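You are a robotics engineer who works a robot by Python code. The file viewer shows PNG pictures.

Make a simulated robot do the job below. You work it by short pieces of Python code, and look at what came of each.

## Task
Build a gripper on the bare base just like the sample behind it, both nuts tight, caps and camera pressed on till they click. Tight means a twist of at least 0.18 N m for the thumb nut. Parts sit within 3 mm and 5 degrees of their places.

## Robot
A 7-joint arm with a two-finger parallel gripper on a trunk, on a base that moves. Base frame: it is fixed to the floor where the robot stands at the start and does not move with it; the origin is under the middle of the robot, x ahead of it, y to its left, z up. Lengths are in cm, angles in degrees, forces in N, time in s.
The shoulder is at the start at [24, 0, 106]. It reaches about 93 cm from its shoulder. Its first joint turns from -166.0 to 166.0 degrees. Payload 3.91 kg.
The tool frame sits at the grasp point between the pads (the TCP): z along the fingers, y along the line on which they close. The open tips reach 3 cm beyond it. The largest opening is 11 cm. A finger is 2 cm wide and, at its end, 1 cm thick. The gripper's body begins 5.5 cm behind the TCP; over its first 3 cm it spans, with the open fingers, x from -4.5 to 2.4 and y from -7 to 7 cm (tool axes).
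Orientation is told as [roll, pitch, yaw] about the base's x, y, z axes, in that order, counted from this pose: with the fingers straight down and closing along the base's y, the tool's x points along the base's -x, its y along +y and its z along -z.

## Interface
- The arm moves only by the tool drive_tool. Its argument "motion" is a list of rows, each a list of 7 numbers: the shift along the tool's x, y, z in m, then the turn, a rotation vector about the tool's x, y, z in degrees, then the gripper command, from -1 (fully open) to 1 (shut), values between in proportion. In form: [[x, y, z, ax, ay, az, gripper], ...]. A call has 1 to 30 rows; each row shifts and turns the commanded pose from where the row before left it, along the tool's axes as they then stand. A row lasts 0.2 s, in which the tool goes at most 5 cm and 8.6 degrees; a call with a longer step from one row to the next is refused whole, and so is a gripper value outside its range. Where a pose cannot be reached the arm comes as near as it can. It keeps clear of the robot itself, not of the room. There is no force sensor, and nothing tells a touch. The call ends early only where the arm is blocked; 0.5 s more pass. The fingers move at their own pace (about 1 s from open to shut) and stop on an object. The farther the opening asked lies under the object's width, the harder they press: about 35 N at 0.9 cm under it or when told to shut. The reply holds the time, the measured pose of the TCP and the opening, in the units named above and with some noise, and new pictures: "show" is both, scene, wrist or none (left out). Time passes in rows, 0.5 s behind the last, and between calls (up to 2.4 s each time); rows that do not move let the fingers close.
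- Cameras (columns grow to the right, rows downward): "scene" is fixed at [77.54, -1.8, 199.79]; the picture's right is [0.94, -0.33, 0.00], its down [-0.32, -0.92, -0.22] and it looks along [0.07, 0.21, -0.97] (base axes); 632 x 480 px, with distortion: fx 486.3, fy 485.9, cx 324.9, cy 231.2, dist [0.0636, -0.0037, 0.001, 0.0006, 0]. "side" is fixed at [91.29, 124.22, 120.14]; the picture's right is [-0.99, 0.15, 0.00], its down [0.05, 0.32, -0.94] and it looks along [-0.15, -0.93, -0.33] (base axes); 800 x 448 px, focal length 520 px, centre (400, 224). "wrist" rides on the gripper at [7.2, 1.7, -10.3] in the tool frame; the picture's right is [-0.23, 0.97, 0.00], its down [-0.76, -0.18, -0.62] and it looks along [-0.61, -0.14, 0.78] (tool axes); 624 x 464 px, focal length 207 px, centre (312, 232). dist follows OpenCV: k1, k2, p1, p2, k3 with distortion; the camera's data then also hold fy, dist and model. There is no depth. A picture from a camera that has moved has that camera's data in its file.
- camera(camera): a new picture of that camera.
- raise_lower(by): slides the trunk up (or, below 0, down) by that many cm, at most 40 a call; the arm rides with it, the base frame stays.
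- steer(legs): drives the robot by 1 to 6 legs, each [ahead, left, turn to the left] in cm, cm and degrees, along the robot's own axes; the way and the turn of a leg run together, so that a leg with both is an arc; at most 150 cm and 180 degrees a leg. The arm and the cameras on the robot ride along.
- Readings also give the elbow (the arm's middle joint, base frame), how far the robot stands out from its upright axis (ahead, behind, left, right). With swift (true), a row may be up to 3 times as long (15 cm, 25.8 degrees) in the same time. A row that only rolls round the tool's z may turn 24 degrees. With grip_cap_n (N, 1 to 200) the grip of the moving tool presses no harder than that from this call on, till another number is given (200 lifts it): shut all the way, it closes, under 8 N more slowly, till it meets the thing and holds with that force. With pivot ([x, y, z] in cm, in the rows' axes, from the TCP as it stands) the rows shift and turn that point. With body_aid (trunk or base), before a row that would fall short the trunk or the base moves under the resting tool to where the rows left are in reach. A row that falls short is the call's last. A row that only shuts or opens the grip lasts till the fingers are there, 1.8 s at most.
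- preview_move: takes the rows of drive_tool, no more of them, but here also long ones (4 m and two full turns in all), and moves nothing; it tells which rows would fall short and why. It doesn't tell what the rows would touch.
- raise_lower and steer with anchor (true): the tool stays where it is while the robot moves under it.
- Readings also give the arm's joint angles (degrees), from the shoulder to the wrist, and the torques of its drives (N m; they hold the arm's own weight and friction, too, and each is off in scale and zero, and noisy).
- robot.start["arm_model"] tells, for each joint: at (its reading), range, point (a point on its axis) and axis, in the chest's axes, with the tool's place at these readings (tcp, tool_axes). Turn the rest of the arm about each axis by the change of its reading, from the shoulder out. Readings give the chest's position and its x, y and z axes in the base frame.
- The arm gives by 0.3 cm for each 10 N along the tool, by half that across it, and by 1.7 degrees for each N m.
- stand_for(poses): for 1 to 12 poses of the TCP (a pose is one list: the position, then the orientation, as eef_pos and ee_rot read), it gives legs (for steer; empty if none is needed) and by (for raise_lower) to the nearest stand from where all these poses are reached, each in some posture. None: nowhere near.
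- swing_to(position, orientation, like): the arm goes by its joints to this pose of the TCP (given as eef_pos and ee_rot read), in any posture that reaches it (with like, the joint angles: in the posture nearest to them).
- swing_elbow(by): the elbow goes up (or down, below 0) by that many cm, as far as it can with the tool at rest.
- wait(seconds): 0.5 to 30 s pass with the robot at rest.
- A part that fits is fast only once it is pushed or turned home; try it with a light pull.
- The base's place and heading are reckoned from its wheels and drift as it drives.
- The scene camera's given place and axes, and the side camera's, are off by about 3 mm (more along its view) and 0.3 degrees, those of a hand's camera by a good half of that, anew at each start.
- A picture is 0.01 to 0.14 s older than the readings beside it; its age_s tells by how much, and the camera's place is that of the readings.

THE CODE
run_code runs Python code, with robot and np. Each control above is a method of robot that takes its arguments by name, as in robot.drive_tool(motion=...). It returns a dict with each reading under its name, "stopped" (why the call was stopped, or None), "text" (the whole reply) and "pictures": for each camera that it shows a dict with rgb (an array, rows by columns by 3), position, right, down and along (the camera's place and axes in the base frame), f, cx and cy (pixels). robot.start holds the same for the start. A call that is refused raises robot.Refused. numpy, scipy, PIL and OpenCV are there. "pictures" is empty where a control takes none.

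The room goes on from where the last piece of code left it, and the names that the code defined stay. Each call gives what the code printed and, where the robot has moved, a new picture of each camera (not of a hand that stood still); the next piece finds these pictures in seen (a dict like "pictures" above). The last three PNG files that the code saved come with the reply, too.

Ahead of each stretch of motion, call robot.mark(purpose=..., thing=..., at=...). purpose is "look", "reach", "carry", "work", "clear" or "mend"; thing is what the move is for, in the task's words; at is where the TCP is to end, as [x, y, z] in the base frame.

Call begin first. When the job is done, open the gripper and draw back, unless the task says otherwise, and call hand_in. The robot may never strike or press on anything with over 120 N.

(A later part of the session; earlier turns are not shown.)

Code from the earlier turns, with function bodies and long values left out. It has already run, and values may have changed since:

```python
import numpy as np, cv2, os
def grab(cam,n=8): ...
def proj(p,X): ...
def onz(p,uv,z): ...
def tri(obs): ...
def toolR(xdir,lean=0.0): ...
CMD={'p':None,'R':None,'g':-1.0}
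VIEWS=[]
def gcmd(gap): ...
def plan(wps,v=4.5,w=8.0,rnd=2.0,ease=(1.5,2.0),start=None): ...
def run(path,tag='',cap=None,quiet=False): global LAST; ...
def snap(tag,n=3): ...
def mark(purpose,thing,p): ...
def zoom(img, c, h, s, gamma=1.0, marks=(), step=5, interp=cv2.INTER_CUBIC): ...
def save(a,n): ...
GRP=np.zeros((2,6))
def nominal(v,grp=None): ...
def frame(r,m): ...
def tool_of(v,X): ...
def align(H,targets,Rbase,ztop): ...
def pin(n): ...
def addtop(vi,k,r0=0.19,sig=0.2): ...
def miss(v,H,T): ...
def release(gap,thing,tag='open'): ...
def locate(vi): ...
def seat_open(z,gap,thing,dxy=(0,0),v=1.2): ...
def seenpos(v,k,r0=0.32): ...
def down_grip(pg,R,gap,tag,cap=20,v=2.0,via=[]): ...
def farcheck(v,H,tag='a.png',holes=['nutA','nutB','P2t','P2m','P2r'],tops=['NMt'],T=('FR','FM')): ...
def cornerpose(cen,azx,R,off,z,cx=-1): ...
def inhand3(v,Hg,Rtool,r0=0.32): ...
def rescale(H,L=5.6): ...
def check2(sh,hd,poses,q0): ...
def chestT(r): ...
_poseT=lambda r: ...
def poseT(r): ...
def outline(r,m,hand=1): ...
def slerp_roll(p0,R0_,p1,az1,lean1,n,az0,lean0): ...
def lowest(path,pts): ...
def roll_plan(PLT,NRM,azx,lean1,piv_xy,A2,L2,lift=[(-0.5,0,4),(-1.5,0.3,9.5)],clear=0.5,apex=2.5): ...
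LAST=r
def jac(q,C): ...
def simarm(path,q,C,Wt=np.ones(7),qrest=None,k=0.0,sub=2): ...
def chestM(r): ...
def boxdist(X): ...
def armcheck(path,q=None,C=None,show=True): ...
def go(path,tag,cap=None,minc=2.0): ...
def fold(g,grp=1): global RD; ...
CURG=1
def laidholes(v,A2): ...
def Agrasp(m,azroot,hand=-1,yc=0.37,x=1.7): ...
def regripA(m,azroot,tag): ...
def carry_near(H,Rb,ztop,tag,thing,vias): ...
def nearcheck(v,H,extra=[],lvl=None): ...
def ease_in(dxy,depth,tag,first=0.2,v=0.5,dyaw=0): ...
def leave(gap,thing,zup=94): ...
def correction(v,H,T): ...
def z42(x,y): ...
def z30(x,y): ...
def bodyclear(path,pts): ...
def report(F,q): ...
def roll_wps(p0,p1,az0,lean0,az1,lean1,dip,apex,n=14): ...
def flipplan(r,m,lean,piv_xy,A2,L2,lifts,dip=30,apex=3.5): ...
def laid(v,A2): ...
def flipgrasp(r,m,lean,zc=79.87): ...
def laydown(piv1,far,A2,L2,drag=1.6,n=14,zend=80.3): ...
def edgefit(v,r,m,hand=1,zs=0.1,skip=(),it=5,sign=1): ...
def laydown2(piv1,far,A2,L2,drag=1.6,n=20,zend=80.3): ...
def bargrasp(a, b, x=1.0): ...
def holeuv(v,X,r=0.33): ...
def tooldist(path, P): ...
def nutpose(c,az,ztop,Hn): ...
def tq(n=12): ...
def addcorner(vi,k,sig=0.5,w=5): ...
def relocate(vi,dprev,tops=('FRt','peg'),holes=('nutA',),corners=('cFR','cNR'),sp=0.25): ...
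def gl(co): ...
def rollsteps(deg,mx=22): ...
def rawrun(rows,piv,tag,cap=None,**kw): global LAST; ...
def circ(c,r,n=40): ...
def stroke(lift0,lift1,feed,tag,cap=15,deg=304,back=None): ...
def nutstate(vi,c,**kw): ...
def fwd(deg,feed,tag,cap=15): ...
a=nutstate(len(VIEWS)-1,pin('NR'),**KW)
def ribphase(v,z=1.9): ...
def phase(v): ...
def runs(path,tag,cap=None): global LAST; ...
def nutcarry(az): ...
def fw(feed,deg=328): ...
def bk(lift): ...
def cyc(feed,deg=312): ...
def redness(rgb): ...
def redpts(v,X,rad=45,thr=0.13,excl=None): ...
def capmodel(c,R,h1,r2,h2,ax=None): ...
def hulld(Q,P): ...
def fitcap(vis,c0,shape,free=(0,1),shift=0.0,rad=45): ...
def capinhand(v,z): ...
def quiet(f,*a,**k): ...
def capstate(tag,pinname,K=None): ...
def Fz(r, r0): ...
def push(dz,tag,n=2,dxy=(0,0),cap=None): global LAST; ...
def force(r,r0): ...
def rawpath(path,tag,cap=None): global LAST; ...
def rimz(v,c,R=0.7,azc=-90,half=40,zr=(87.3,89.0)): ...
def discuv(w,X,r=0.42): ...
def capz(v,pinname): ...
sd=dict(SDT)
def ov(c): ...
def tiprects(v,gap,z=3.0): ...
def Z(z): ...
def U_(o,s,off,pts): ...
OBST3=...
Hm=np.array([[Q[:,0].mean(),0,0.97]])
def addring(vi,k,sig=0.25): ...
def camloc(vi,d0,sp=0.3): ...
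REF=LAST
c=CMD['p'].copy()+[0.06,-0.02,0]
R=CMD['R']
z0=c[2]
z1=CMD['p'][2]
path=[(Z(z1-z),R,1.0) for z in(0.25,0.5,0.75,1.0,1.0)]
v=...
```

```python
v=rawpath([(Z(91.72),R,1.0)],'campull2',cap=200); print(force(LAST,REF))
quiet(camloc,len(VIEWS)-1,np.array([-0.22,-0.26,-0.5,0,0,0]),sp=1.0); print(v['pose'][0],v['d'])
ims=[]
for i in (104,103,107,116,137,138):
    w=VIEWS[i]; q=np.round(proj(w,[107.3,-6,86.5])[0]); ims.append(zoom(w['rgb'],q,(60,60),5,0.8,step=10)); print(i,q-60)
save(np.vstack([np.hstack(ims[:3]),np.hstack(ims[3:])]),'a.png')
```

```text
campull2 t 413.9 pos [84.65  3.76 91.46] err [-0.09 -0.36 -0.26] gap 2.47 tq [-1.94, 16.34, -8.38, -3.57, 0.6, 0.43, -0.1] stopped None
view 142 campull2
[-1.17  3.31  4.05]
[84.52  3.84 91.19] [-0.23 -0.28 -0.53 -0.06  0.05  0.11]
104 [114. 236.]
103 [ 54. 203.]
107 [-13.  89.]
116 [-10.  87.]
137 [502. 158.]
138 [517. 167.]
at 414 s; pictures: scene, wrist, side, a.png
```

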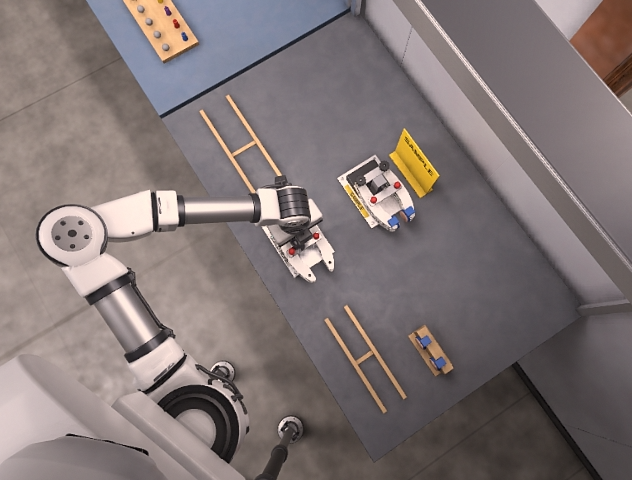

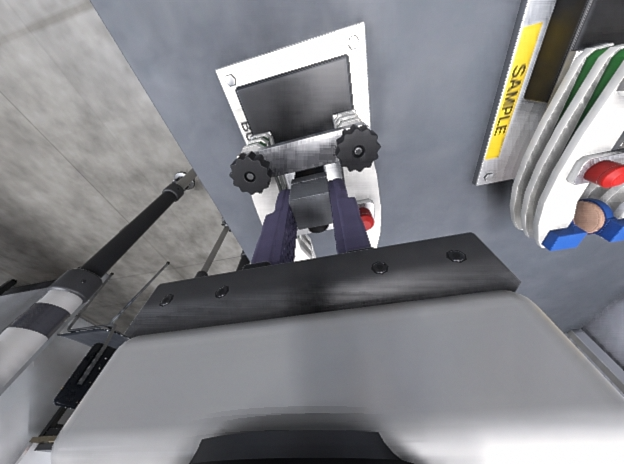

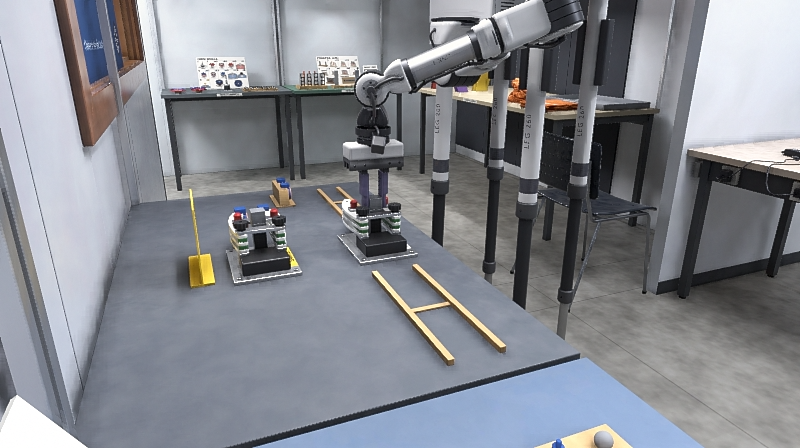

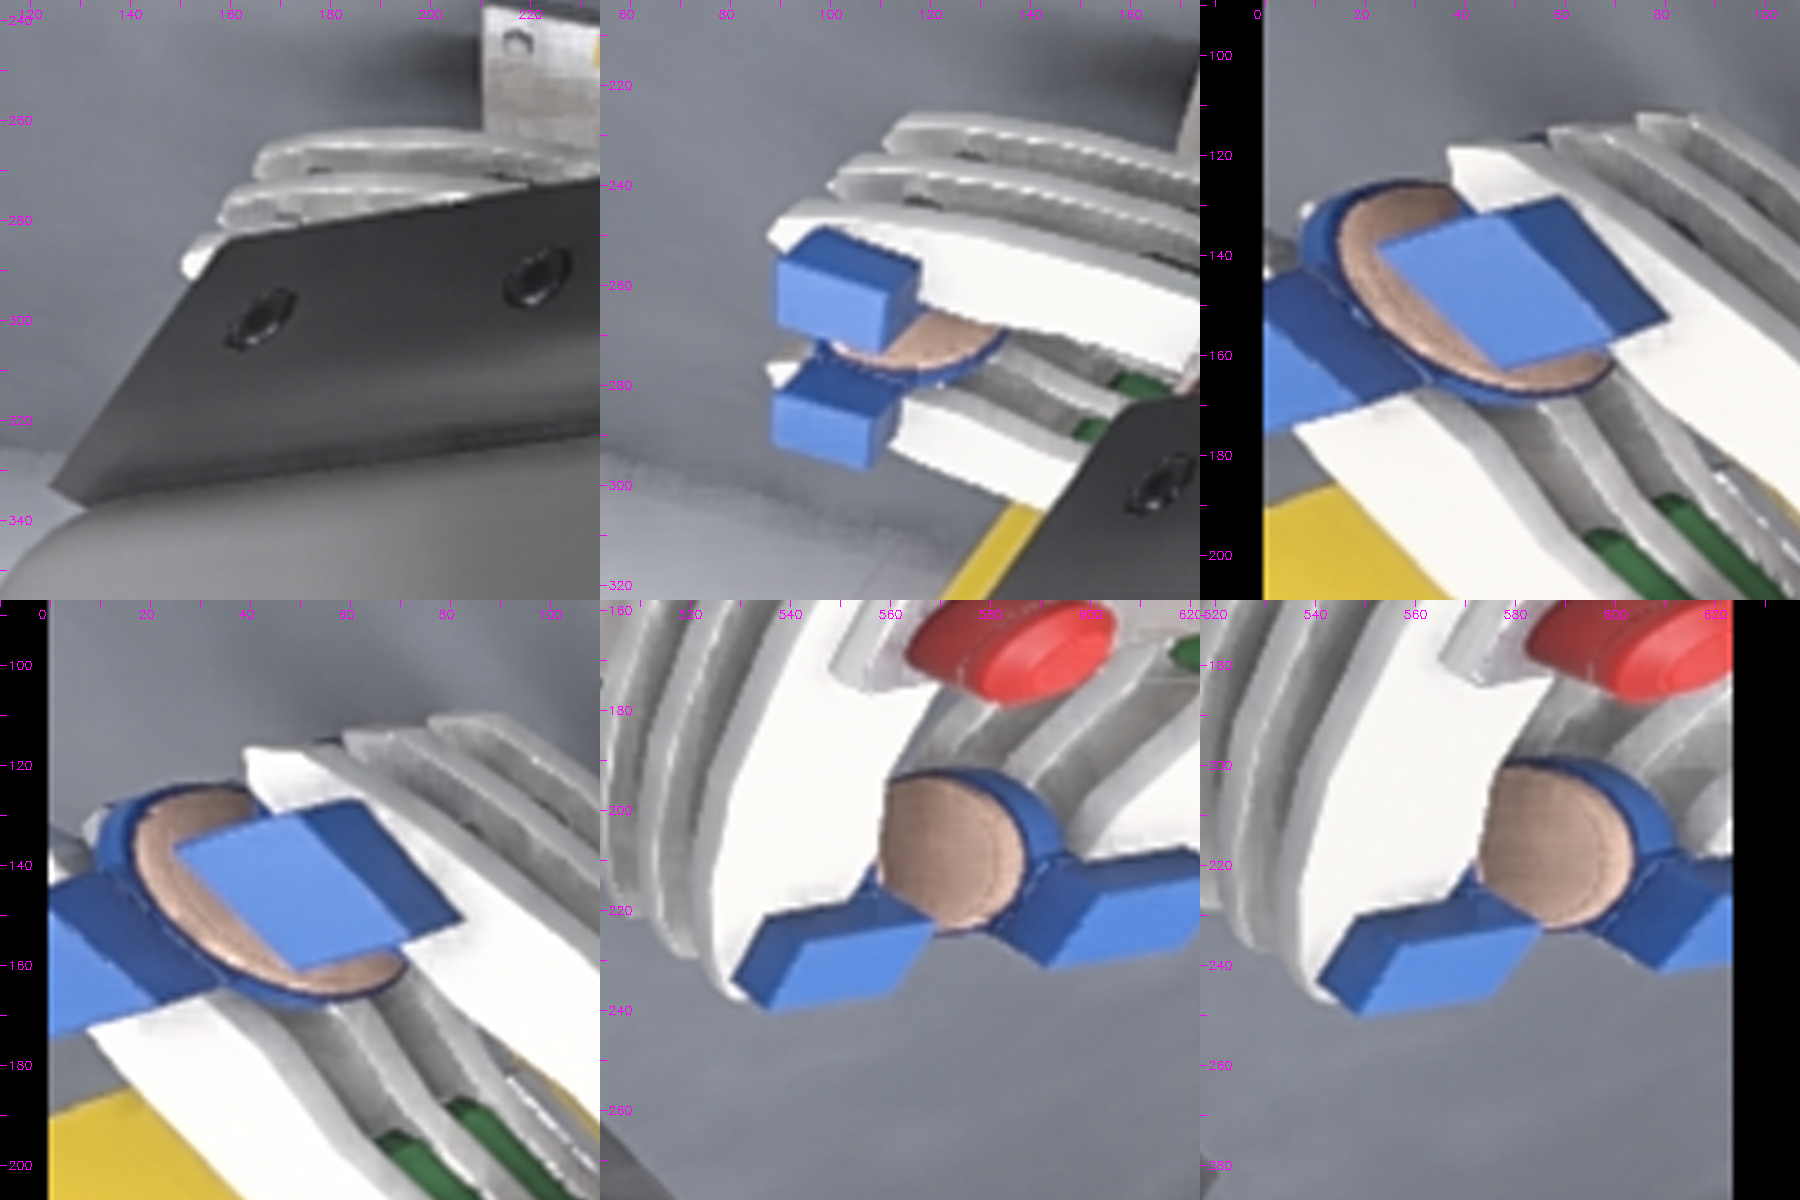

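```python
# order: near-tip, near-root, far-root, far-tip
ob={103:U_((54,203),5,(600,0),[(776,260),(885,293),(883,355),(775,322)]),107:U_((-13,89),5,(1200,0),[(1503,214),(1620,335),(1505,369),(1377,245)]),
116:U_((-10,87),5,(0,600),[(296,815),(412,937),(297,971),(174,849)]),137:U_((502,158),5,(600,600),[(768,1011),(805,938),(935,919),(891,994)]),138:U_((517,167),5,(1200,600),[(1358,1018),(1398,939),(1543,920),(1497,1001)])}
w=VIEWS[103]; quiet(relocate,103,np.array([-0.2,-0.15,-0.15,0,0,0]),tops=('NRt','peg','FMt','NMt'),holes=('FTip',),corners=('cNR',)); print(w['d'])
for k in range(4):
    X,res=tri([(VIEWS[i],ob[i][k]) for i in ob]); print(X,res)
for z in (88.3,88.4):
    for i in ob: Q=onz(VIEWS[i],np.array(ob[i]),z); print(z,i,Q.mean(0)[:2],Q[:,:2].ravel())
ims=[]
for i,X in ((137,(104.1,0.75,88.5)),(107,(104.1,0.75,88.5)),(95,(104.2,6.3,89)),(107,(104.2,6.3,89))):
    w=VIEWS[i]; q=np.round(proj(w,X)[0]); ims.append(zoom(w['rgb'],q,(40,40),5.5,0.8,step=10)); print(i,q-40)
save(np.hstack(ims),'a.png')
ims=[]
for i,w in enumerate(VIEWS):
    X=np.array([95.6,-35.5,84]); q=proj(w,X)[0]; dep=(X-np.array(w['position']))@np.array(w['along'])
    if dep>0 and 20<q[0]<604 and 10<q[1]<300: print(i,w['tag'],np.round(q),round(dep,1),end=' | ')
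```

```text
[-0.24 -0.17 -0.21 -0.07  0.02  0.64]
[104.22  -6.89  88.05] [array([ 1.1, -0.5]), array([-0.2, -0.1]), array([ 0.8, -0.3]), array([0.3, 0.5]), array([1.1, 0.3])]
[104.36  -5.23  87.87] [array([ 1.9, -0.5]), array([ 0.1, -0.3]), array([ 0.9, -0.7]), array([0.6, 0.4]), array([2., 1.])]
[106.41  -5.21  87.94] [array([ 0.9, -0.5]), array([ 0.2, -0.1]), array([ 1.1, -0.5]), array([0.9, 0.2]), array([1.4, 0.8])]
[106.34  -6.95  88.04] [array([ 0.7, -0.2]), array([-0.4,  0.3]), array([-0. , -0.4]), array([0.4, 0.3]), array([-0.3,  0.1])]
88.3 103 [104.9   -5.96] [103.93  -6.8  103.84  -5.13 105.91  -5.07 105.93  -6.82]
88.3 107 [104.92  -6.07] [103.91  -6.87 103.88  -5.24 105.96  -5.22 105.94  -6.95]
88.3 116 [105.01  -6.06] [103.99  -6.88 103.97  -5.23 106.06  -5.22 106.02  -6.92]
88.3 137 [104.86  -5.65] [103.87  -6.52 103.79  -4.71 105.85  -4.77 105.94  -6.59]
88.3 138 [104.77  -5.58] [103.78  -6.49 103.59  -4.56 105.73  -4.66 105.97  -6.6 ]
88.4 103 [104.73  -5.89] [103.76  -6.73 103.67  -5.07 105.72  -5.01 105.75  -6.75]
88.4 107 [104.8   -6.07] [103.79  -6.87 103.77  -5.25 105.82  -5.23 105.81  -6.94]
88.4 116 [104.88  -6.06] [103.87  -6.87 103.85  -5.24 105.92  -5.22 105.89  -6.91]
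88.4 137 [104.74  -5.54] [103.75  -6.41 103.67  -4.6  105.71  -4.67 105.81  -6.47]
88.4 138 [104.63  -5.45] [103.65  -6.36 103.46  -4.44 105.58  -4.54 105.83  -6.47]
137 [543. 129.]
107 [ 91. 185.]
95 [495.  60.]
107 [128. 230.]
30 stand2 [239. 162.] 25.7 | 36 P4lay1 [592. 231.] 15.4 | 42 G2hover [454. 155.] 13.4 | 43 G2grip [498. 182.] 10.2 | 54 G3hover [225.  72.] 12.3 | 55 G3grip [190.  42.] 9.1 | 67 B2hover [412. 285.] 18.6 | 99 screwA1 [ 42. 292.] 29.9 | 100 screwA2 [ 42. 292.] 29.9 | 101 screwA3 [ 42. 292.] 29.9 | 102 screwA4 [ 41. 293.] 29.8 |
at 414 s; pictures: a.png
```

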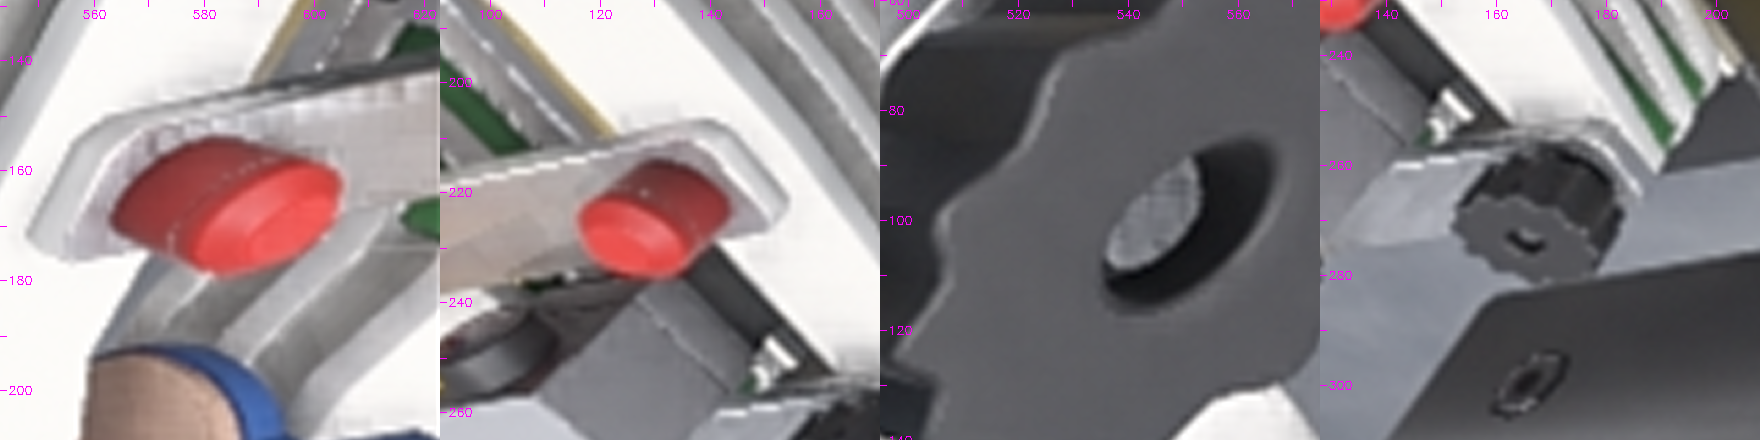

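```python
import dis
v=VIEWS[142]
def crop(vi,X,h=40,s=6,gamma=0.8,marks=()):
    v=VIEWS[vi]; uv=proj(v,X)[0]
    return zoom(v['rgb'],uv,h,s,gamma,marks,10)
for vi in [30,36,42,43,54,55,82,83,84,85,86,87,88,89,90,91,92,93,94,99,100,101,102,105,106]:
    v=VIEWS[vi]; print(vi,v['tag'],np.round(v['position'],1),np.round(proj(v,[95.5,-35.5,84.5]),0), round(np.linalg.norm(np.array(v['position'])-[95.5,-35.5,84.5]),1))
print(VIEWS[30]['pose'], VIEWS[30]['cmd'])
```

```text
30 stand2 [ 85.1 -43.1 109.6] [[238. 163.]] 28.2
36 P4lay1 [108.5 -21.  101. ] [[601. 233.]] 25.6
42 G2hover [105.2 -39.2  97.5] [[460. 158.]] 16.6
43 G2grip [105.1 -39.2  93.5] [[508. 187.]] 13.6
54 G3hover [ 90.8 -40.9  98.6] [[222.  71.]] 15.9
55 G3grip [ 90.6 -40.8  95.2] [[184.  40.]] 12.9
82 screw1 [ 73.8   7.1 101.8] [[  9. 288.]] 50.8
83 screw2 [ 74.    7.1 101.8] [[  7. 288.]] 50.8
84 screw3 [ 88.6   7.9 101.9] [[987.  63.]] 47.3
85 screw4 [ 73.9   7.1 101.7] [[  6. 289.]] 50.7
86 screw5 [ 87.1   2.2 101.8] [[-597. 1546.]] 42.4
87 screw6 [ 73.8   7.1 101.6] [[  8. 290.]] 50.8
88 screw7 [ 88.5   4.9 101.8] [[ 3183. -1656.]] 44.5
89 screw8 [ 73.9   7.1 101.7] [[  6. 289.]] 50.7
90 tighten [ 74.5   8.7 101.8] [[ 82. 320.]] 51.9
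91 tighten2 [ 74.7   9.3 101.8] [[108. 329.]] 52.4
92 rest [ 74.7   9.3 101.8] [[108. 329.]] 52.4
93 tighten3 [ 74.2   7.1 101.8] [[  1. 285.]] 50.7
94 tighten4 [ 74.6   9.1 101.8] [[ 98. 326.]] 52.2
99 screwA1 [ 81.    8.7 101.9] [[ 38. 295.]] 49.6
100 screwA2 [ 81.    8.7 102. ] [[ 38. 294.]] 49.7
101 screwA3 [ 81.    8.7 101.9] [[ 38. 295.]] 49.6
102 screwA4 [ 81.    8.7 101.8] [[ 37. 296.]] 49.6
105 capBhover [103.7 -32.6  95.9] [[ 565. -144.]] 14.3
106 capBgrip [103.8 -32.3  93.7] [[ 689. -265.]] 12.8
(array([ 86.31, -35.86,  99.09]), array([[ 0.07, -1.  , -0.  ],
       [-1.  , -0.07, -0.  ],
       [ 0.  ,  0.  , -1.  ]])) (array([ 86.29, -35.81,  99.03]), array([[ 0.06, -1.  ,  0.  ],
       [-1.  , -0.06,  0.  ],
       [ 0.  ,  0.  , -1.  ]]))
at 414 s; pictures: none, as the robot has not moved
```

```python
X=[95.5,-35.5,84.5]
ims=[crop(vi,X,h,int(480/(2*h))) for vi,h in [(30,60),(36,60),(42,80),(43,120),(54,80),(55,120)]]
print([i.shape for i in ims])
a=np.vstack([np.hstack(ims[:3]),np.hstack(ims[3:])])
save(a,'a.png')
sd=grab('side');sc=grab('scene')
print(type(sd))
```

```text
Traceback (most recent call last):
  File "code193", line 2, in <module>
    ims=[crop(vi,X,h,int(480/(2*h))) for vi,h in [(30,60),(36,60),(42,80),(43,120),(54,80),(55,120)]]
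         ~~~~^^^^^^^^^^^^^^^^^^^^^^^
  File "code192", line 3, in crop
    return zoom(v['rgb'],uv,h,s,gamma,marks,10)
  File "code14", line 4, in zoom
    x0,y0=c[0]-h[0],c[1]-h[1]
               ~^^^
TypeError: 'int' object is not subscriptable
at 414 s; pictures: none, as the robot has not moved
```

```python
def crop(vi,X,h=40,s=6,gamma=0.8,marks=(),step=10):
    v=VIEWS[vi] if isinstance(vi,int) else vi
    uv=np.round(proj(v,X)[0]).astype(int)
    return zoom(v['rgb'],uv,(h,h),s,gamma,marks,step)
X=[95.5,-35.5,84.5]
ims=[crop(vi,X,h,int(480/(2*h))) for vi,h in [(30,60),(36,60),(42,80),(43,120),(54,80),(55,120)]]
print([i.shape for i in ims])
a=np.vstack([np.hstack(ims[:3]),np.hstack(ims[3:])])
save(a,'a.png')
sd=grab('side');sc=grab('scene')
print(type(sd), getattr(sd,'shape',None))
```

```text
[(480, 480, 3), (480, 480, 3), (480, 480, 3), (480, 480, 3), (480, 480, 3), (480, 480, 3)]
<class 'dict'> None
at 414 s; pictures: a.png
```

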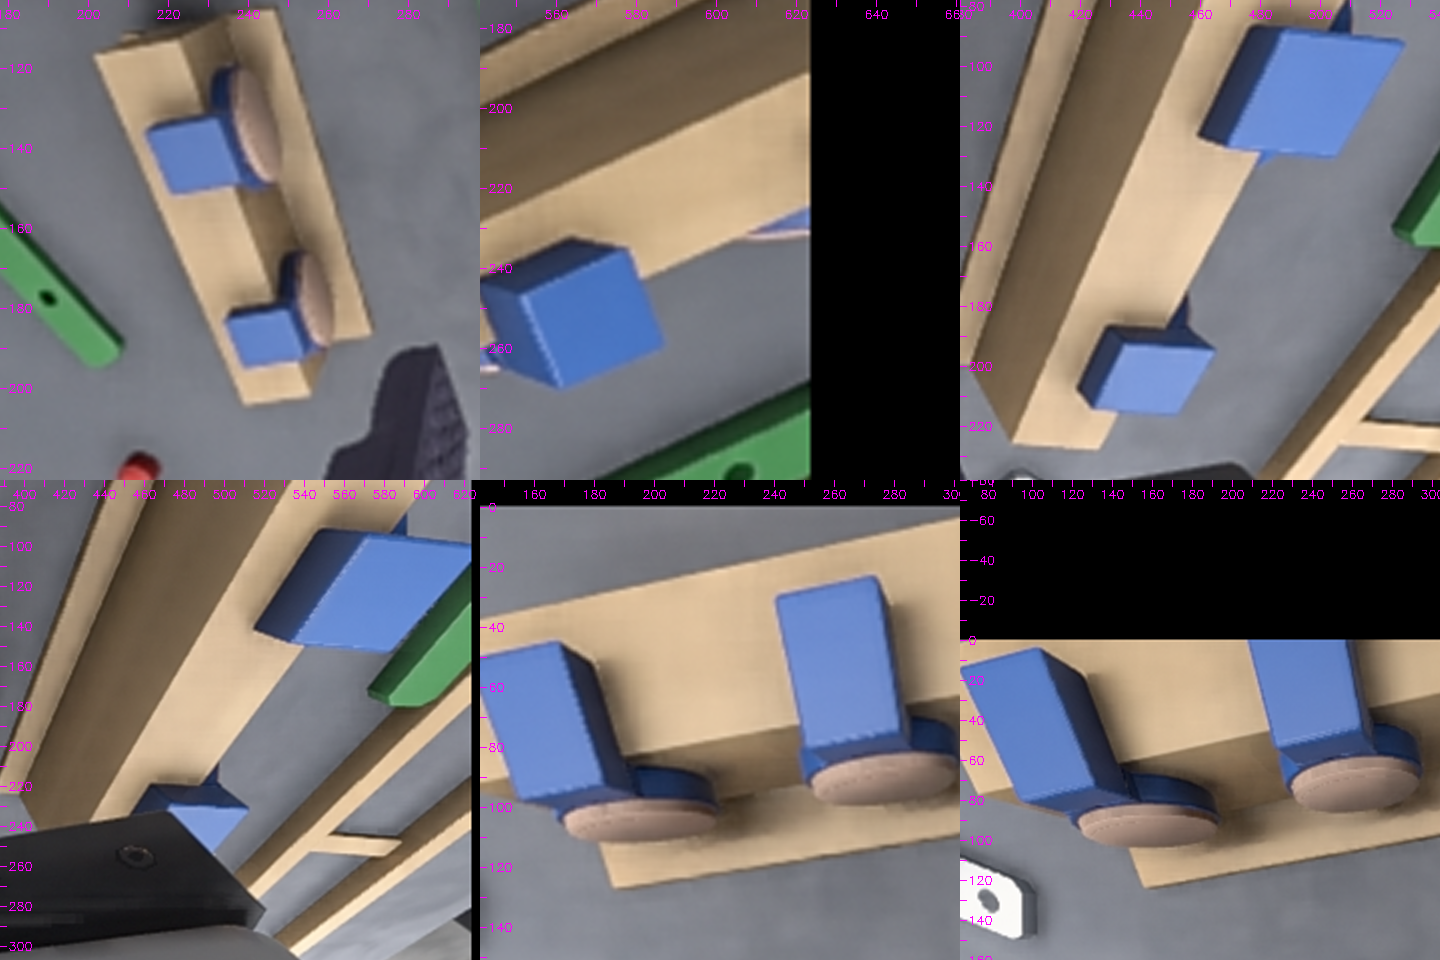

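```python
X=[106.5,-5.5,86.5]
cand=[]
for i,v in enumerate(VIEWS):
    try:
        d=np.array(X)-np.array(v['position']); 
        if np.dot(d,v['along'])<=0: continue
        uv=proj(v,X)[0]
        if 10<uv[0]<614 and 10<uv[1]<454: cand.append((round(float(np.linalg.norm(d)),1),i,v['tag'],np.round(v['position'],1),np.round(uv)))
    except Exception as e: print(i,e)
for x in sorted(cand,key=lambda t:t[0])[:40]: print(x)
save(sd['rgb'],'sd.png'); save(sc['rgb'],'sc.png')
```

```text
(19.2, 37, 'P4flat', array([112.4, -22.4,  93.4]), array([154., 330.]))
(21.4, 36, 'P4lay1', array([108.5, -21. , 101. ]), array([187., 305.]))
(22.2, 62, 'P3lay', array([115.9, -24.3,  93.6]), array([183., 351.]))
(23.4, 38, 'P4A', array([114.4, -26.4,  93.4]), array([244., 369.]))
(24.7, 49, 'P5flat', array([114. , -28. ,  93.6]), array([233., 370.]))
(25.2, 110, 'capBpress2', array([ 86.3,  -6.1, 101.4]), array([ 40., 159.]))
(25.2, 117, 'capBpress3', array([ 86.3,  -6.1, 101.5]), array([ 41., 158.]))
(25.2, 119, 'capBset4', array([ 86.3,  -6.1, 101.6]), array([ 42., 158.]))
(25.3, 109, 'capBpress', array([ 86.3,  -6.1, 101.7]), array([ 44., 158.]))
(25.3, 112, 'capBagain', array([ 86.2,  -6.1, 101.6]), array([ 41., 158.]))
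(25.4, 121, 'capBready', array([ 86.2,  -6.1, 101.8]), array([ 45., 158.]))
(25.5, 108, 'capBin', array([ 86.3,  -6.1, 102. ]), array([ 48., 156.]))
(25.5, 111, 'capBpull', array([ 86.2,  -6.1, 101.9]), array([ 46., 156.]))
(25.5, 118, 'capBtug2', array([ 86.3,  -6.1, 102.1]), array([ 49., 155.]))
(25.6, 122, 'capBtug3', array([ 86.2,  -6.1, 102.1]), array([ 50., 157.]))
(25.7, 115, 'capBtug', array([ 86.2,  -6.1, 102.2]), array([ 50., 156.]))
(26.0, 120, 'capBtop2', array([ 86.2,  -6.1, 102.8]), array([ 59., 153.]))
(26.1, 113, 'capBtop', array([ 86.2,  -6.1, 103. ]), array([ 59., 151.]))
(26.3, 107, 'capBover', array([ 86.2,  -6.2, 103.1]), array([ 62., 153.]))
(26.3, 114, 'capBlook', array([ 86.2,  -6. , 103.2]), array([ 61., 151.]))
(26.3, 116, 'capBclear', array([ 86.2,  -6.1, 103.3]), array([ 64., 151.]))
(26.4, 63, 'P3A', array([117.8, -28.3,  93.4]), array([271., 382.]))
(27.7, 29, 'farstack', array([ 86.8,  -1. , 105.5]), array([15., 42.]))
(27.9, 106, 'capBgrip', array([103.8, -32.3,  93.7]), array([344., 384.]))
(28.8, 105, 'capBhover', array([103.7, -32.6,  95.9]), array([342., 362.]))
(29.9, 35, 'aftermend', array([107.1, -24.5, 109.6]), array([327., 402.]))
(30.0, 103, 'screwA5', array([ 81.8,   2.5, 101.5]), array([119., 262.]))
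(30.2, 139, 'campress', array([ 86.2,  11. , 101.6]), array([571., 225.]))
(30.2, 140, 'camneutral', array([ 86.2,  11. , 101.6]), array([571., 225.]))
(30.2, 141, 'campull', array([ 86.3,  11. , 101.6]), array([571., 224.]))
(30.2, 142, 'campull2', array([ 86.3,  11. , 101.6]), array([571., 225.]))
(30.3, 138, 'camin', array([ 86.2,  11.1, 101.7]), array([570., 224.]))
(31.1, 137, 'camover', array([ 86.2,  11.2, 103.2]), array([555., 216.]))
(31.4, 104, 'tightenA', array([ 81.1,   4.8, 101.8]), array([177., 293.]))
(31.8, 50, 'P5A', array([114.5, -35.5,  93.4]), array([370., 397.]))
(32.9, 102, 'screwA4', array([ 81. ,   8.7, 101.8]), array([262., 320.]))
(33.0, 99, 'screwA1', array([ 81. ,   8.7, 101.9]), array([262., 319.]))
(33.0, 100, 'screwA2', array([ 81. ,   8.7, 102. ]), array([262., 318.]))
(33.0, 101, 'screwA3', array([ 81. ,   8.7, 101.9]), array([262., 319.]))
(33.2, 98, 'nutAin', array([ 82.9,  12. , 102. ]), array([348., 320.]))
at 414 s; pictures: sd.png, sc.png
```

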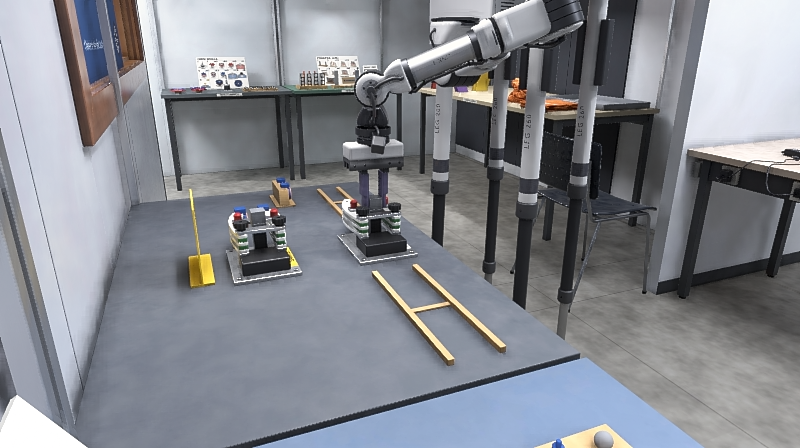

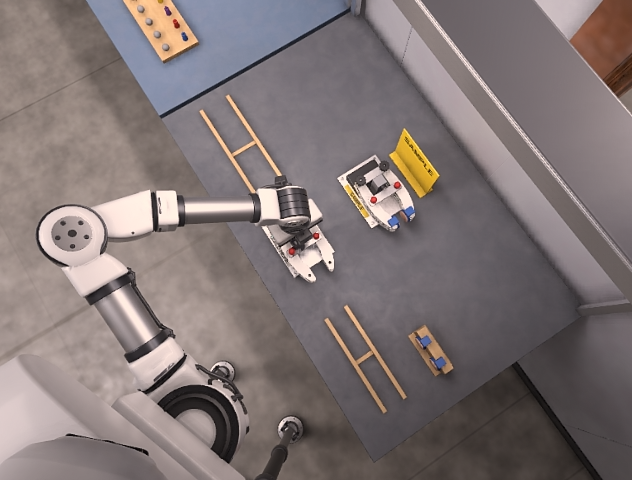

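```python
X=[107.3,-5.8,85.5]
ims=[crop(vi,X,60,4,0.8) for vi in [37,36,62,38,110,106]]
a=np.vstack([np.hstack(ims[:3]),np.hstack(ims[3:])])
save(a,'a.png')
ims=[crop(vi,X,40,6,0.8) for vi in [49,63,105,35,103,139]]
a=np.vstack([np.hstack(ims[:3]),np.hstack(ims[3:])])
save(a,'b.png')
```

```text
at 414 s; pictures: a.png, b.png
```

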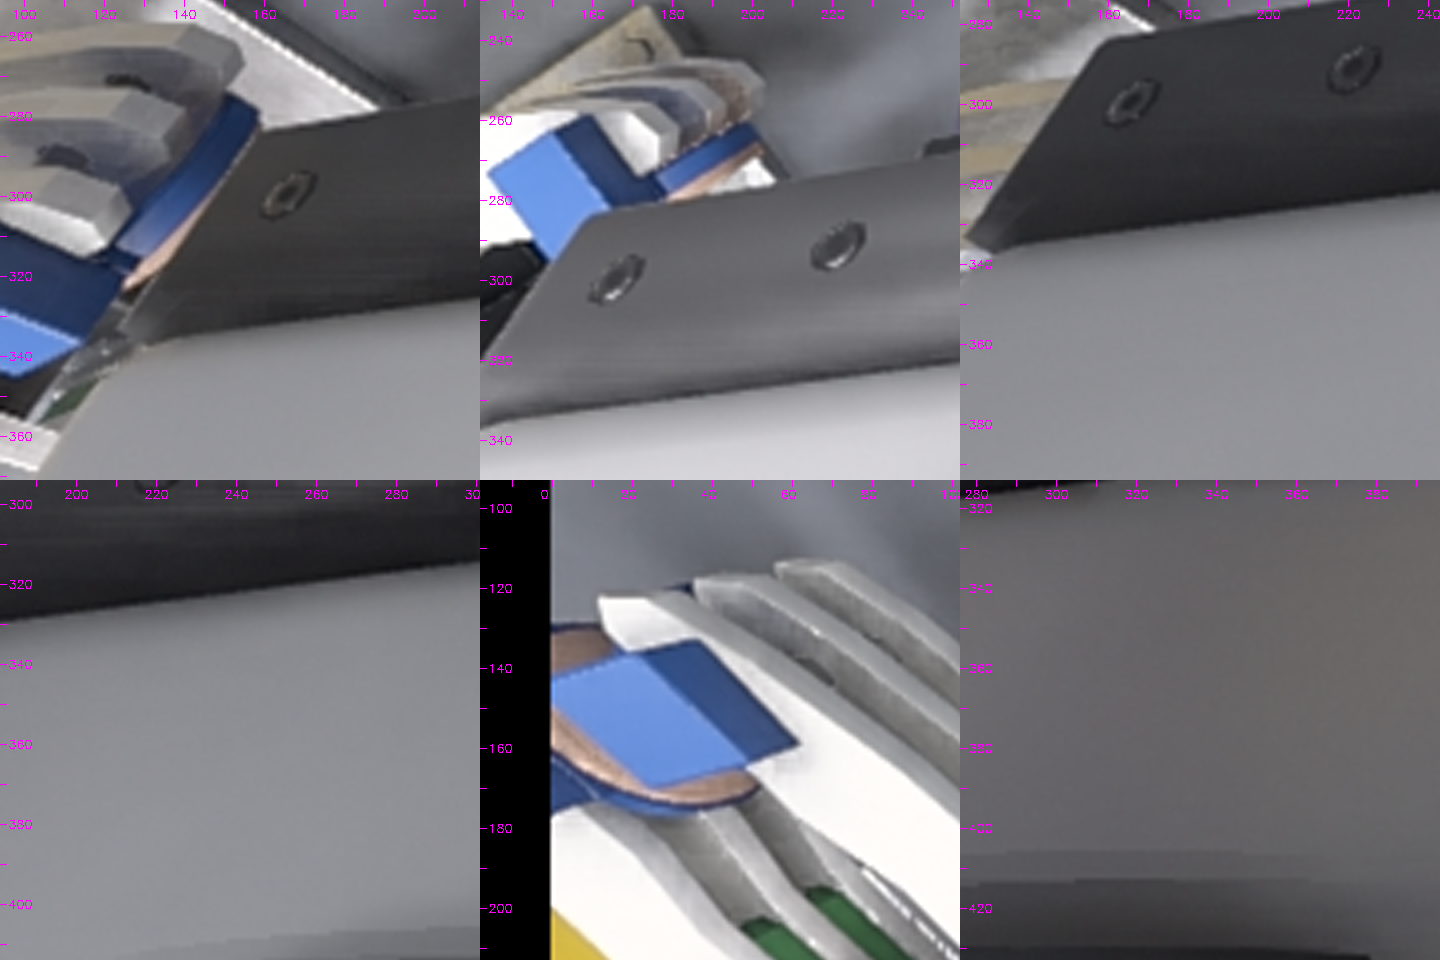

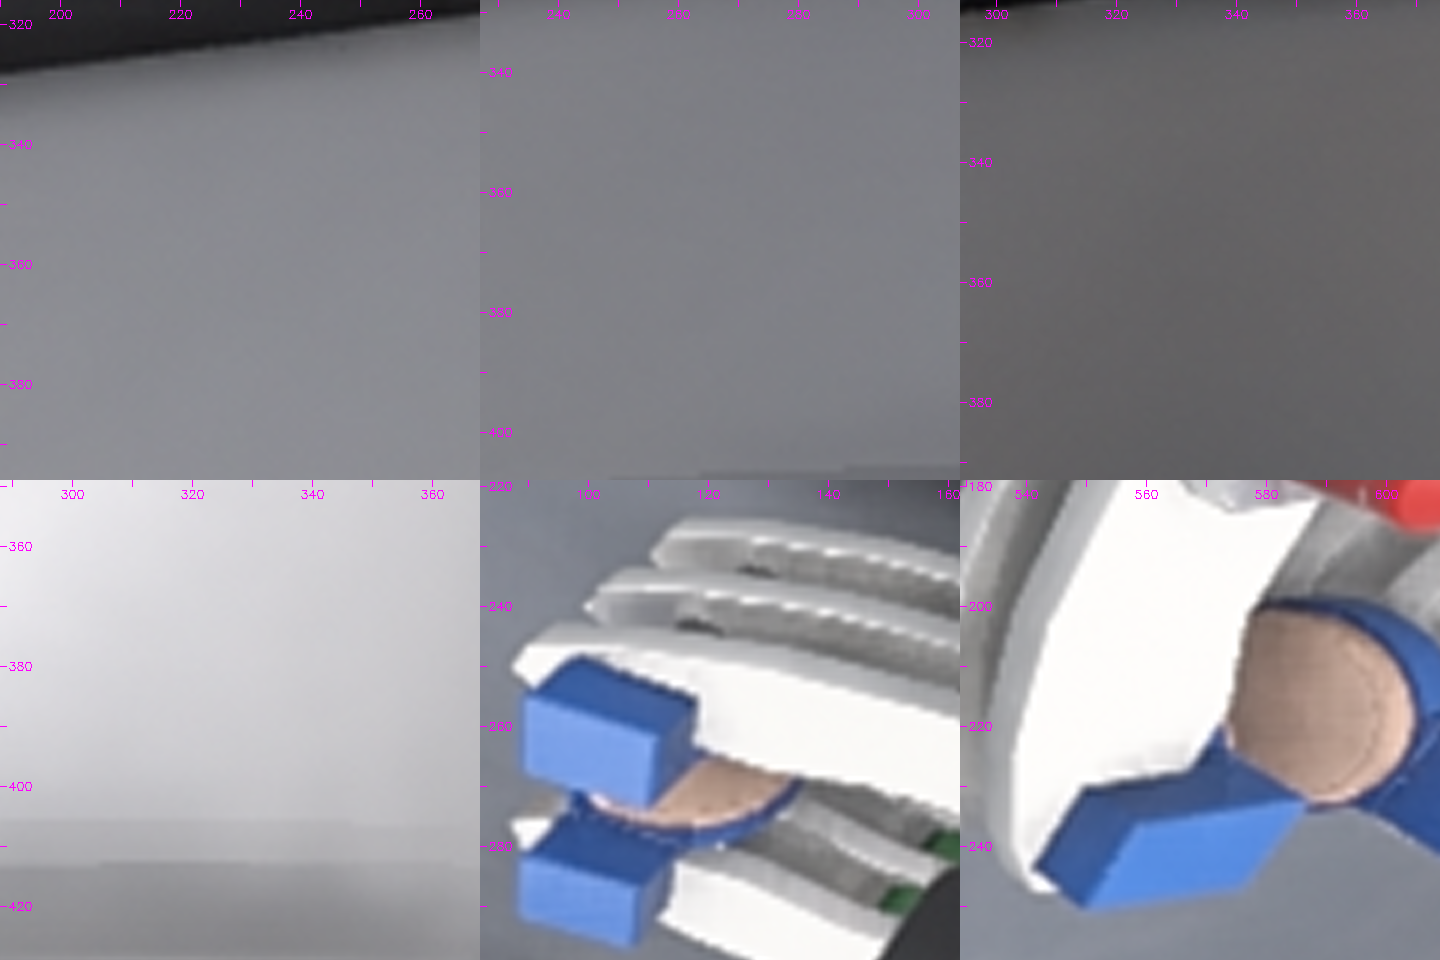

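```python
dis.dis(leave); print('----'); dis.dis(release); print('----'); dis.dis(Z); print('---'); dis.dis(go)
print(GRP, CURG)
```

```text
5           RESUME                   0

  6           LOAD_GLOBAL              1 (run + NULL)
              LOAD_GLOBAL              3 (release + NULL)
              LOAD_FAST_LOAD_FAST      1 (gap, thing)
              CALL                     2
              LOAD_CONST               1 ('open')
              CALL                     2
              POP_TOP
              LOAD_GLOBAL              4 (CMD)
              LOAD_CONST               2 ('p')
              BINARY_SUBSCR
              LOAD_ATTR                7 (copy + NULL|self)
              CALL                     0
              STORE_FAST_LOAD_FAST    50 (c, zup)
              LOAD_FAST                3 (c)
              LOAD_CONST               3 (2)
              STORE_SUBSCR
              LOAD_FAST                3 (c)
              LOAD_GLOBAL              4 (CMD)
              LOAD_CONST               4 ('R')
              BINARY_SUBSCR
              LOAD_CONST               0 (None)
              BUILD_TUPLE              3
              RETURN_VALUE
----
  3           RESUME                   0

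  4           LOAD_GLOBAL              1 (mark + NULL)
              LOAD_CONST               1 ('clear')
              LOAD_FAST                1 (thing)
              LOAD_GLOBAL              2 (CMD)
              LOAD_CONST               2 ('p')
              BINARY_SUBSCR
              BUILD_LIST               0
              LOAD_CONST               3 ((0, 0, 7))
              LIST_EXTEND              1
              BINARY_OP                0 (+)
              CALL                     3
              POP_TOP

  5           LOAD_GLOBAL              2 (CMD)
              LOAD_CONST               2 ('p')
              BINARY_SUBSCR
              LOAD_ATTR                5 (copy + NULL|self)
              CALL                     0
              LOAD_GLOBAL              2 (CMD)
              LOAD_CONST               4 ('R')
              BINARY_SUBSCR
              LOAD_ATTR                5 (copy + NULL|self)
              CALL                     0
              LOAD_GLOBAL              7 (gcmd + NULL)
              LOAD_FAST                0 (gap)
              CALL                     1
              BUILD_TUPLE              3
              BUILD_LIST               1
              RETURN_VALUE
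----
  2           RESUME                   0
              LOAD_GLOBAL              0 (np)
              LOAD_ATTR                3 (array + NULL|self)
              LOAD_GLOBAL              4 (c)
              LOAD_CONST               1 (0)
              BINARY_SUBSCR
              LOAD_GLOBAL              4 (c)
              LOAD_CONST               2 (1)
              BINARY_SUBSCR
              LOAD_FAST                0 (z)
              BUILD_LIST               3
              CALL                     1
              RETURN_VALUE
---
 18           RESUME                   0

 19           LOAD_GLOBAL              1 (armcheck + NULL)
              LOAD_FAST                0 (path)
              CALL                     1
              UNPACK_SEQUENCE          3
              STORE_FAST_STORE_FAST   69 (c, m)
              STORE_FAST_LOAD_FAST   100 (q, c)
              LOAD_FAST                3 (minc)
              COMPARE_OP             148 (bool(>))
              POP_JUMP_IF_TRUE         7 (to L1)
              LOAD_ASSERTION_ERROR
              LOAD_CONST               1 ('arm clearance')
              CALL                     0
              RAISE_VARARGS            1
      L1:     LOAD_FAST                5 (m)
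              LOAD_CONST               2 (1)
              COMPARE_OP             148 (bool(>))
              POP_JUMP_IF_TRUE         7 (to L2)
              LOAD_ASSERTION_ERROR
              LOAD_CONST               3 ('joint limit')
              CALL                     0
              RAISE_VARARGS            1

 20   L2:     LOAD_GLOBAL              3 (run + NULL)
              LOAD_FAST_LOAD_FAST      1 (path, tag)
              LOAD_FAST                2 (cap)
              LOAD_CONST               4 (('cap',))
              CALL_KW                  3
              RETURN_VALUE
[[ 0.  0.  0.  0.  0.  0.]
 [-0. -0. -0.  0. -0.  0.]] 1
at 414 s; pictures: none, as the robot has not moved
```

```python
def padmodel(u0,v0,zb,sgn=1,L=2.05,W=1.7,Hh=1.0,rd=1.5,zc=-1.5,uf=-0.3,ub=0.5):
    # u0: front face of block; sgn=+1: back toward +u
    out=[]
    def P(du,dv,dz): return [u0+sgn*du,v0+dv,zb+dz]
    out.append(np.array([P(0,-W/2,Hh),P(L,-W/2,Hh),P(L,W/2,Hh),P(0,W/2,Hh),P(0,-W/2,Hh)]))
    out.append(np.array([P(0,-W/2,0),P(L,-W/2,0),P(L,W/2,0),P(0,W/2,0),P(0,-W/2,0)]))
    t=np.linspace(0,2*np.pi,50)
    for du,r in [(uf,rd-0.1),(0,rd),(ub,rd)]:
        out.append(np.array([P(du,r*np.cos(a),zc+r*np.sin(a)) for a in t]))
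    return out
def ov(vi,models,X,h,s,gamma=0.8):
    v=VIEWS[vi] if isinstance(vi,int) else vi
    return crop(v,X,h,s,gamma,[proj(v,m) for m in models])
M=padmodel(94.57,-32.65,84.4,rd=1.6,zc=-1.5)+padmodel(94.5,-38.22,84.4,rd=1.6,zc=-1.5)
a=np.hstack([ov(30,M,[95,-35.5,83.5],50,7),ov(54,M,[95,-35.5,83.5],100,3.5)])
save(a,'a.png')
```

```text
at 414 s; pictures: a.png
```

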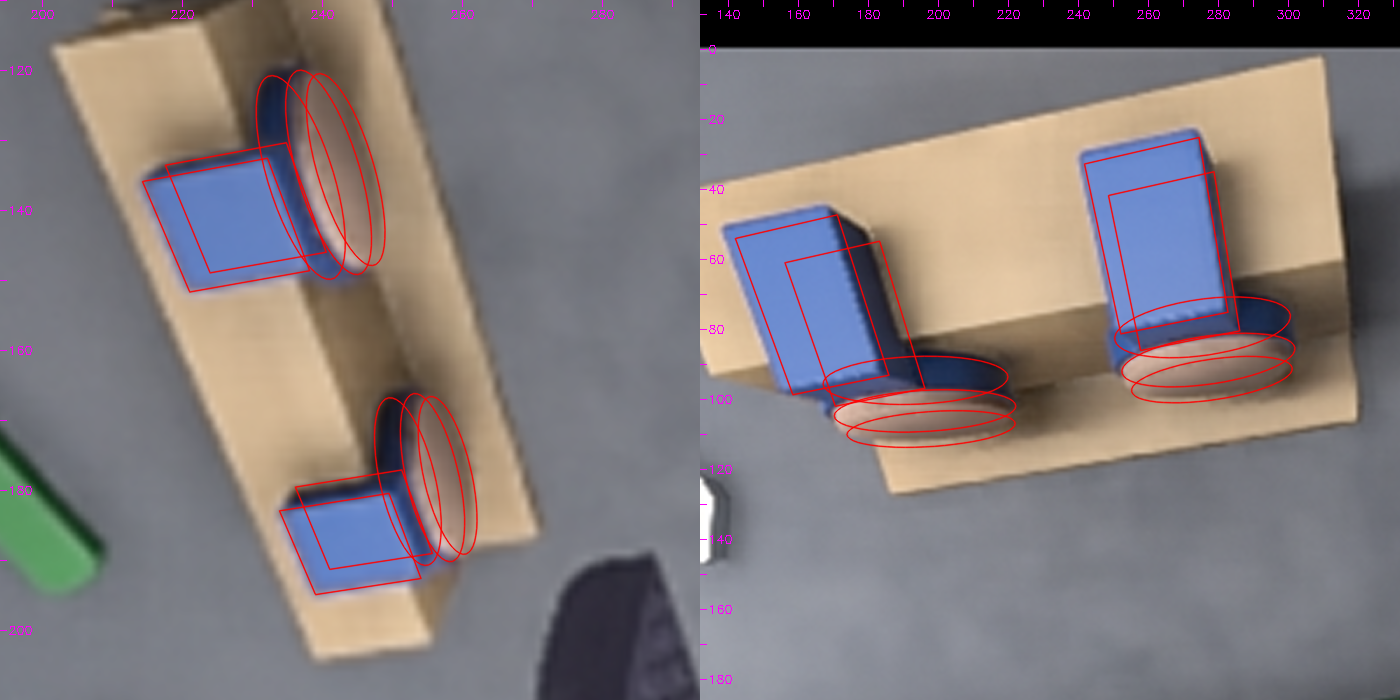

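```python
c=CMD['p'].copy(); R=CMD['R'].copy()
mark('clear','camera',Z(95))
run([(Z(91.42),R,1.0),(Z(91.42),R,gcmd(3.4))],'open')
hB=np.array([95.95,-32.5,90.0]); RB=toolR(0.0)
path=plan([(Z(96.0),R,None),(hB+[0,0,3.5],RB,None),(hB,RB,None)],v=4.0,w=8,rnd=2.0)
OB4=np.vstack([OBST3,[[84.5,3.8,90.3],[83.3,2.6,90.3],[85.7,2.6,90.3],[83.3,5,90.3],[85.7,5,90.3]]])
print(len(path),tooldist(path,OB4),armcheck(path))
print(np.round([p[0] for p in path],1))
```

```text
open rows 2 t 414.8 pos [84.54  3.91 91.25] err [-0.2  -0.21 -0.17] [-0.4 -0.1  0.1] gap 3.39 
   q [-77.4, 108.3, 105.4, 125.1, 82.7, 67.0, -113.5] tq [-0.34, 13.91, -7.24, -2.18, 0.05, 0.0, -0.02] elbow [ 52.43  14.17 125.13] chestz 114.9
arm: clear upper/fore/wrist [21.19 15.69  9.19] elbow z 120.7..127.7 end 120.7 
     limit margins [86. 12. 43. 17. 78. 40. 59.] end q [-20. 101. 104. 115.  86.  73. -74.]
15 [ 0.3  2.5  2.7  4.4  5.8  7.5  9.4 11.9 14.7 17.8 19.3 20.9 23.1 23.1 22.8] (np.float64(9.192422018746129), np.float64(12.363635659571912), array([-19.52, 100.64, 103.78, 115.19,  85.96,  73.11, -74.06]))
[[ 84.7   4.1  92.7]
 [ 85.1   2.9  95.8]
 [ 86.1  -0.2  95.7]
 [ 87.   -3.4  95.5]
 [ 88.   -6.5  95.3]
 [ 88.9  -9.6  95.1]
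 [ 89.9 -12.7  94.8]
 [ 90.9 -15.9  94.6]
 [ 91.8 -19.   94.4]
 [ 92.8 -22.1  94.2]
 [ 93.7 -25.2  94. ]
 [ 94.7 -28.4  93.8]
 [ 95.6 -31.5  93.4]
 [ 95.9 -32.5  91. ]
 [ 95.9 -32.5  90. ]]
at 415 s; pictures: scene, wrist, side
```

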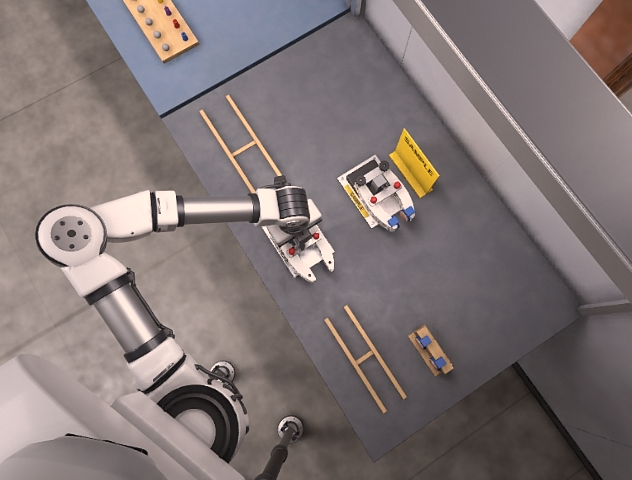

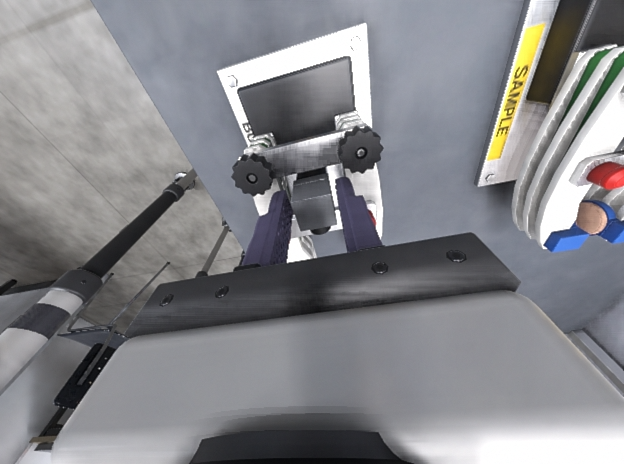

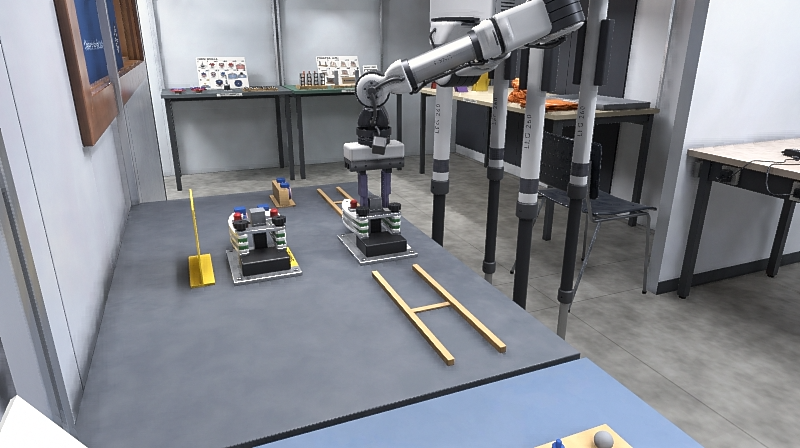

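```python
path=[(Z(92.4),R,gcmd(3.4))]+plan([(Z(96.5),R,None),(hB+[0,0,3.5],RB,None),(hB,RB,None)],v=4.0,w=8,rnd=1.5,start=dict(p=Z(92.4),R=R,g=gcmd(3.4)))
print(np.round([p[0] for p in path[:4]],1),tooldist(path,OB4))
mark('reach','far pad',[95.95,-32.5,87.6])
go(path,'padBhover')
v=snap('padBhover'); nominal(v,CURG)
M=padmodel(94.57,-32.65,84.4,rd=1.65,zc=-1.55,uf=-0.2)+padmodel(94.5,-38.22,84.4,rd=1.65,zc=-1.55,uf=-0.2)
save(ov(v,M,[95.5,-34.5,84.5],80,6),'a.png')
```

```text
Traceback (most recent call last):
  File "code200", line 1, in <module>
    path=[(Z(92.4),R,gcmd(3.4))]+plan([(Z(96.5),R,None),(hB+[0,0,3.5],RB,None),(hB,RB,None)],v=4.0,w=8,rnd=1.5,start=dict(p=Z(92.4),R=R,g=gcmd(3.4)))
                                 ~~~~^^^^^^^^^^^^^^^^^^^^^^^^^^^^^^^^^^^^^^^^^^^^^^^^^^^^^^^^^^^^^^^^^^^^^^^^^^^^^^^^^^^^^^^^^^^^^^^^^^^^^^^^^^^^^^^^
  File "code12", line 32, in plan
    pts,rs,seg=dense(wps,p0,R0_,rnd)
               ~~~~~^^^^^^^^^^^^^^^^
  File "code12", line 17, in dense
    rv=Rot.from_matrix(Rs[i].T@Rs[i+1]).as_rotvec()
                       ^^^^^^^
AttributeError: 'str' object has no attribute 'T'
at 415 s; pictures: none, as the robot has not moved
```

```python
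path=[(Z(92.4),R,gcmd(3.4))]+plan([(Z(96.5),R,None),(hB+[0,0,3.5],RB,None),(hB,RB,None)],v=4.0,w=8,rnd=1.5,start=(Z(92.4),R,gcmd(3.4)))
print(np.round([p[0] for p in path[:4]],1),tooldist(path,OB4))
mark('reach','far pad',[95.95,-32.5,87.6])
go(path,'padBhover')
v=snap('padBhover'); nominal(v,CURG)
M=padmodel(94.57,-32.65,84.4,rd=1.65,zc=-1.55,uf=-0.2)+padmodel(94.5,-38.22,84.4,rd=1.65,zc=-1.55,uf=-0.2)
save(ov(v,M,[95.5,-34.5,84.5],80,6),'a.png')
```

```text
[[84.7  4.1 92.4]
 [84.7  4.1 93.7]
 [85.2  2.7 96.4]
 [86.1 -0.4 96.1]] [ 0.3  0.4  3.1  3.2  4.7  6.1  7.8  9.7 12.1 14.9 18.  19.5 21.1 23.3 23.1 22.8]
arm: clear upper/fore/wrist [21.2 15.4  8.9] elbow z 120.7..127.9 end 120.7 
     limit margins [86. 12. 43. 17. 78. 40. 59.] end q [-20. 101. 104. 115.  86.  73. -74.]
padBhover rows 16 t 418.4 pos [ 95.79 -32.54  89.95] err [-0.16 -0.04 -0.05] [-0.2 -0.1  0.3] gap 3.39 
   q [-20.1, 98.6, 102.3, 115.5, 87.4, 75.1, -74.8] tq [-0.35, 15.52, -8.04, -1.27, 0.23, -0.06, -0.02] elbow [ 82.85  -0.18 119.18] chestz 114.82
view 143 padBhover
at 418 s; pictures: scene, wrist, side, a.png
```

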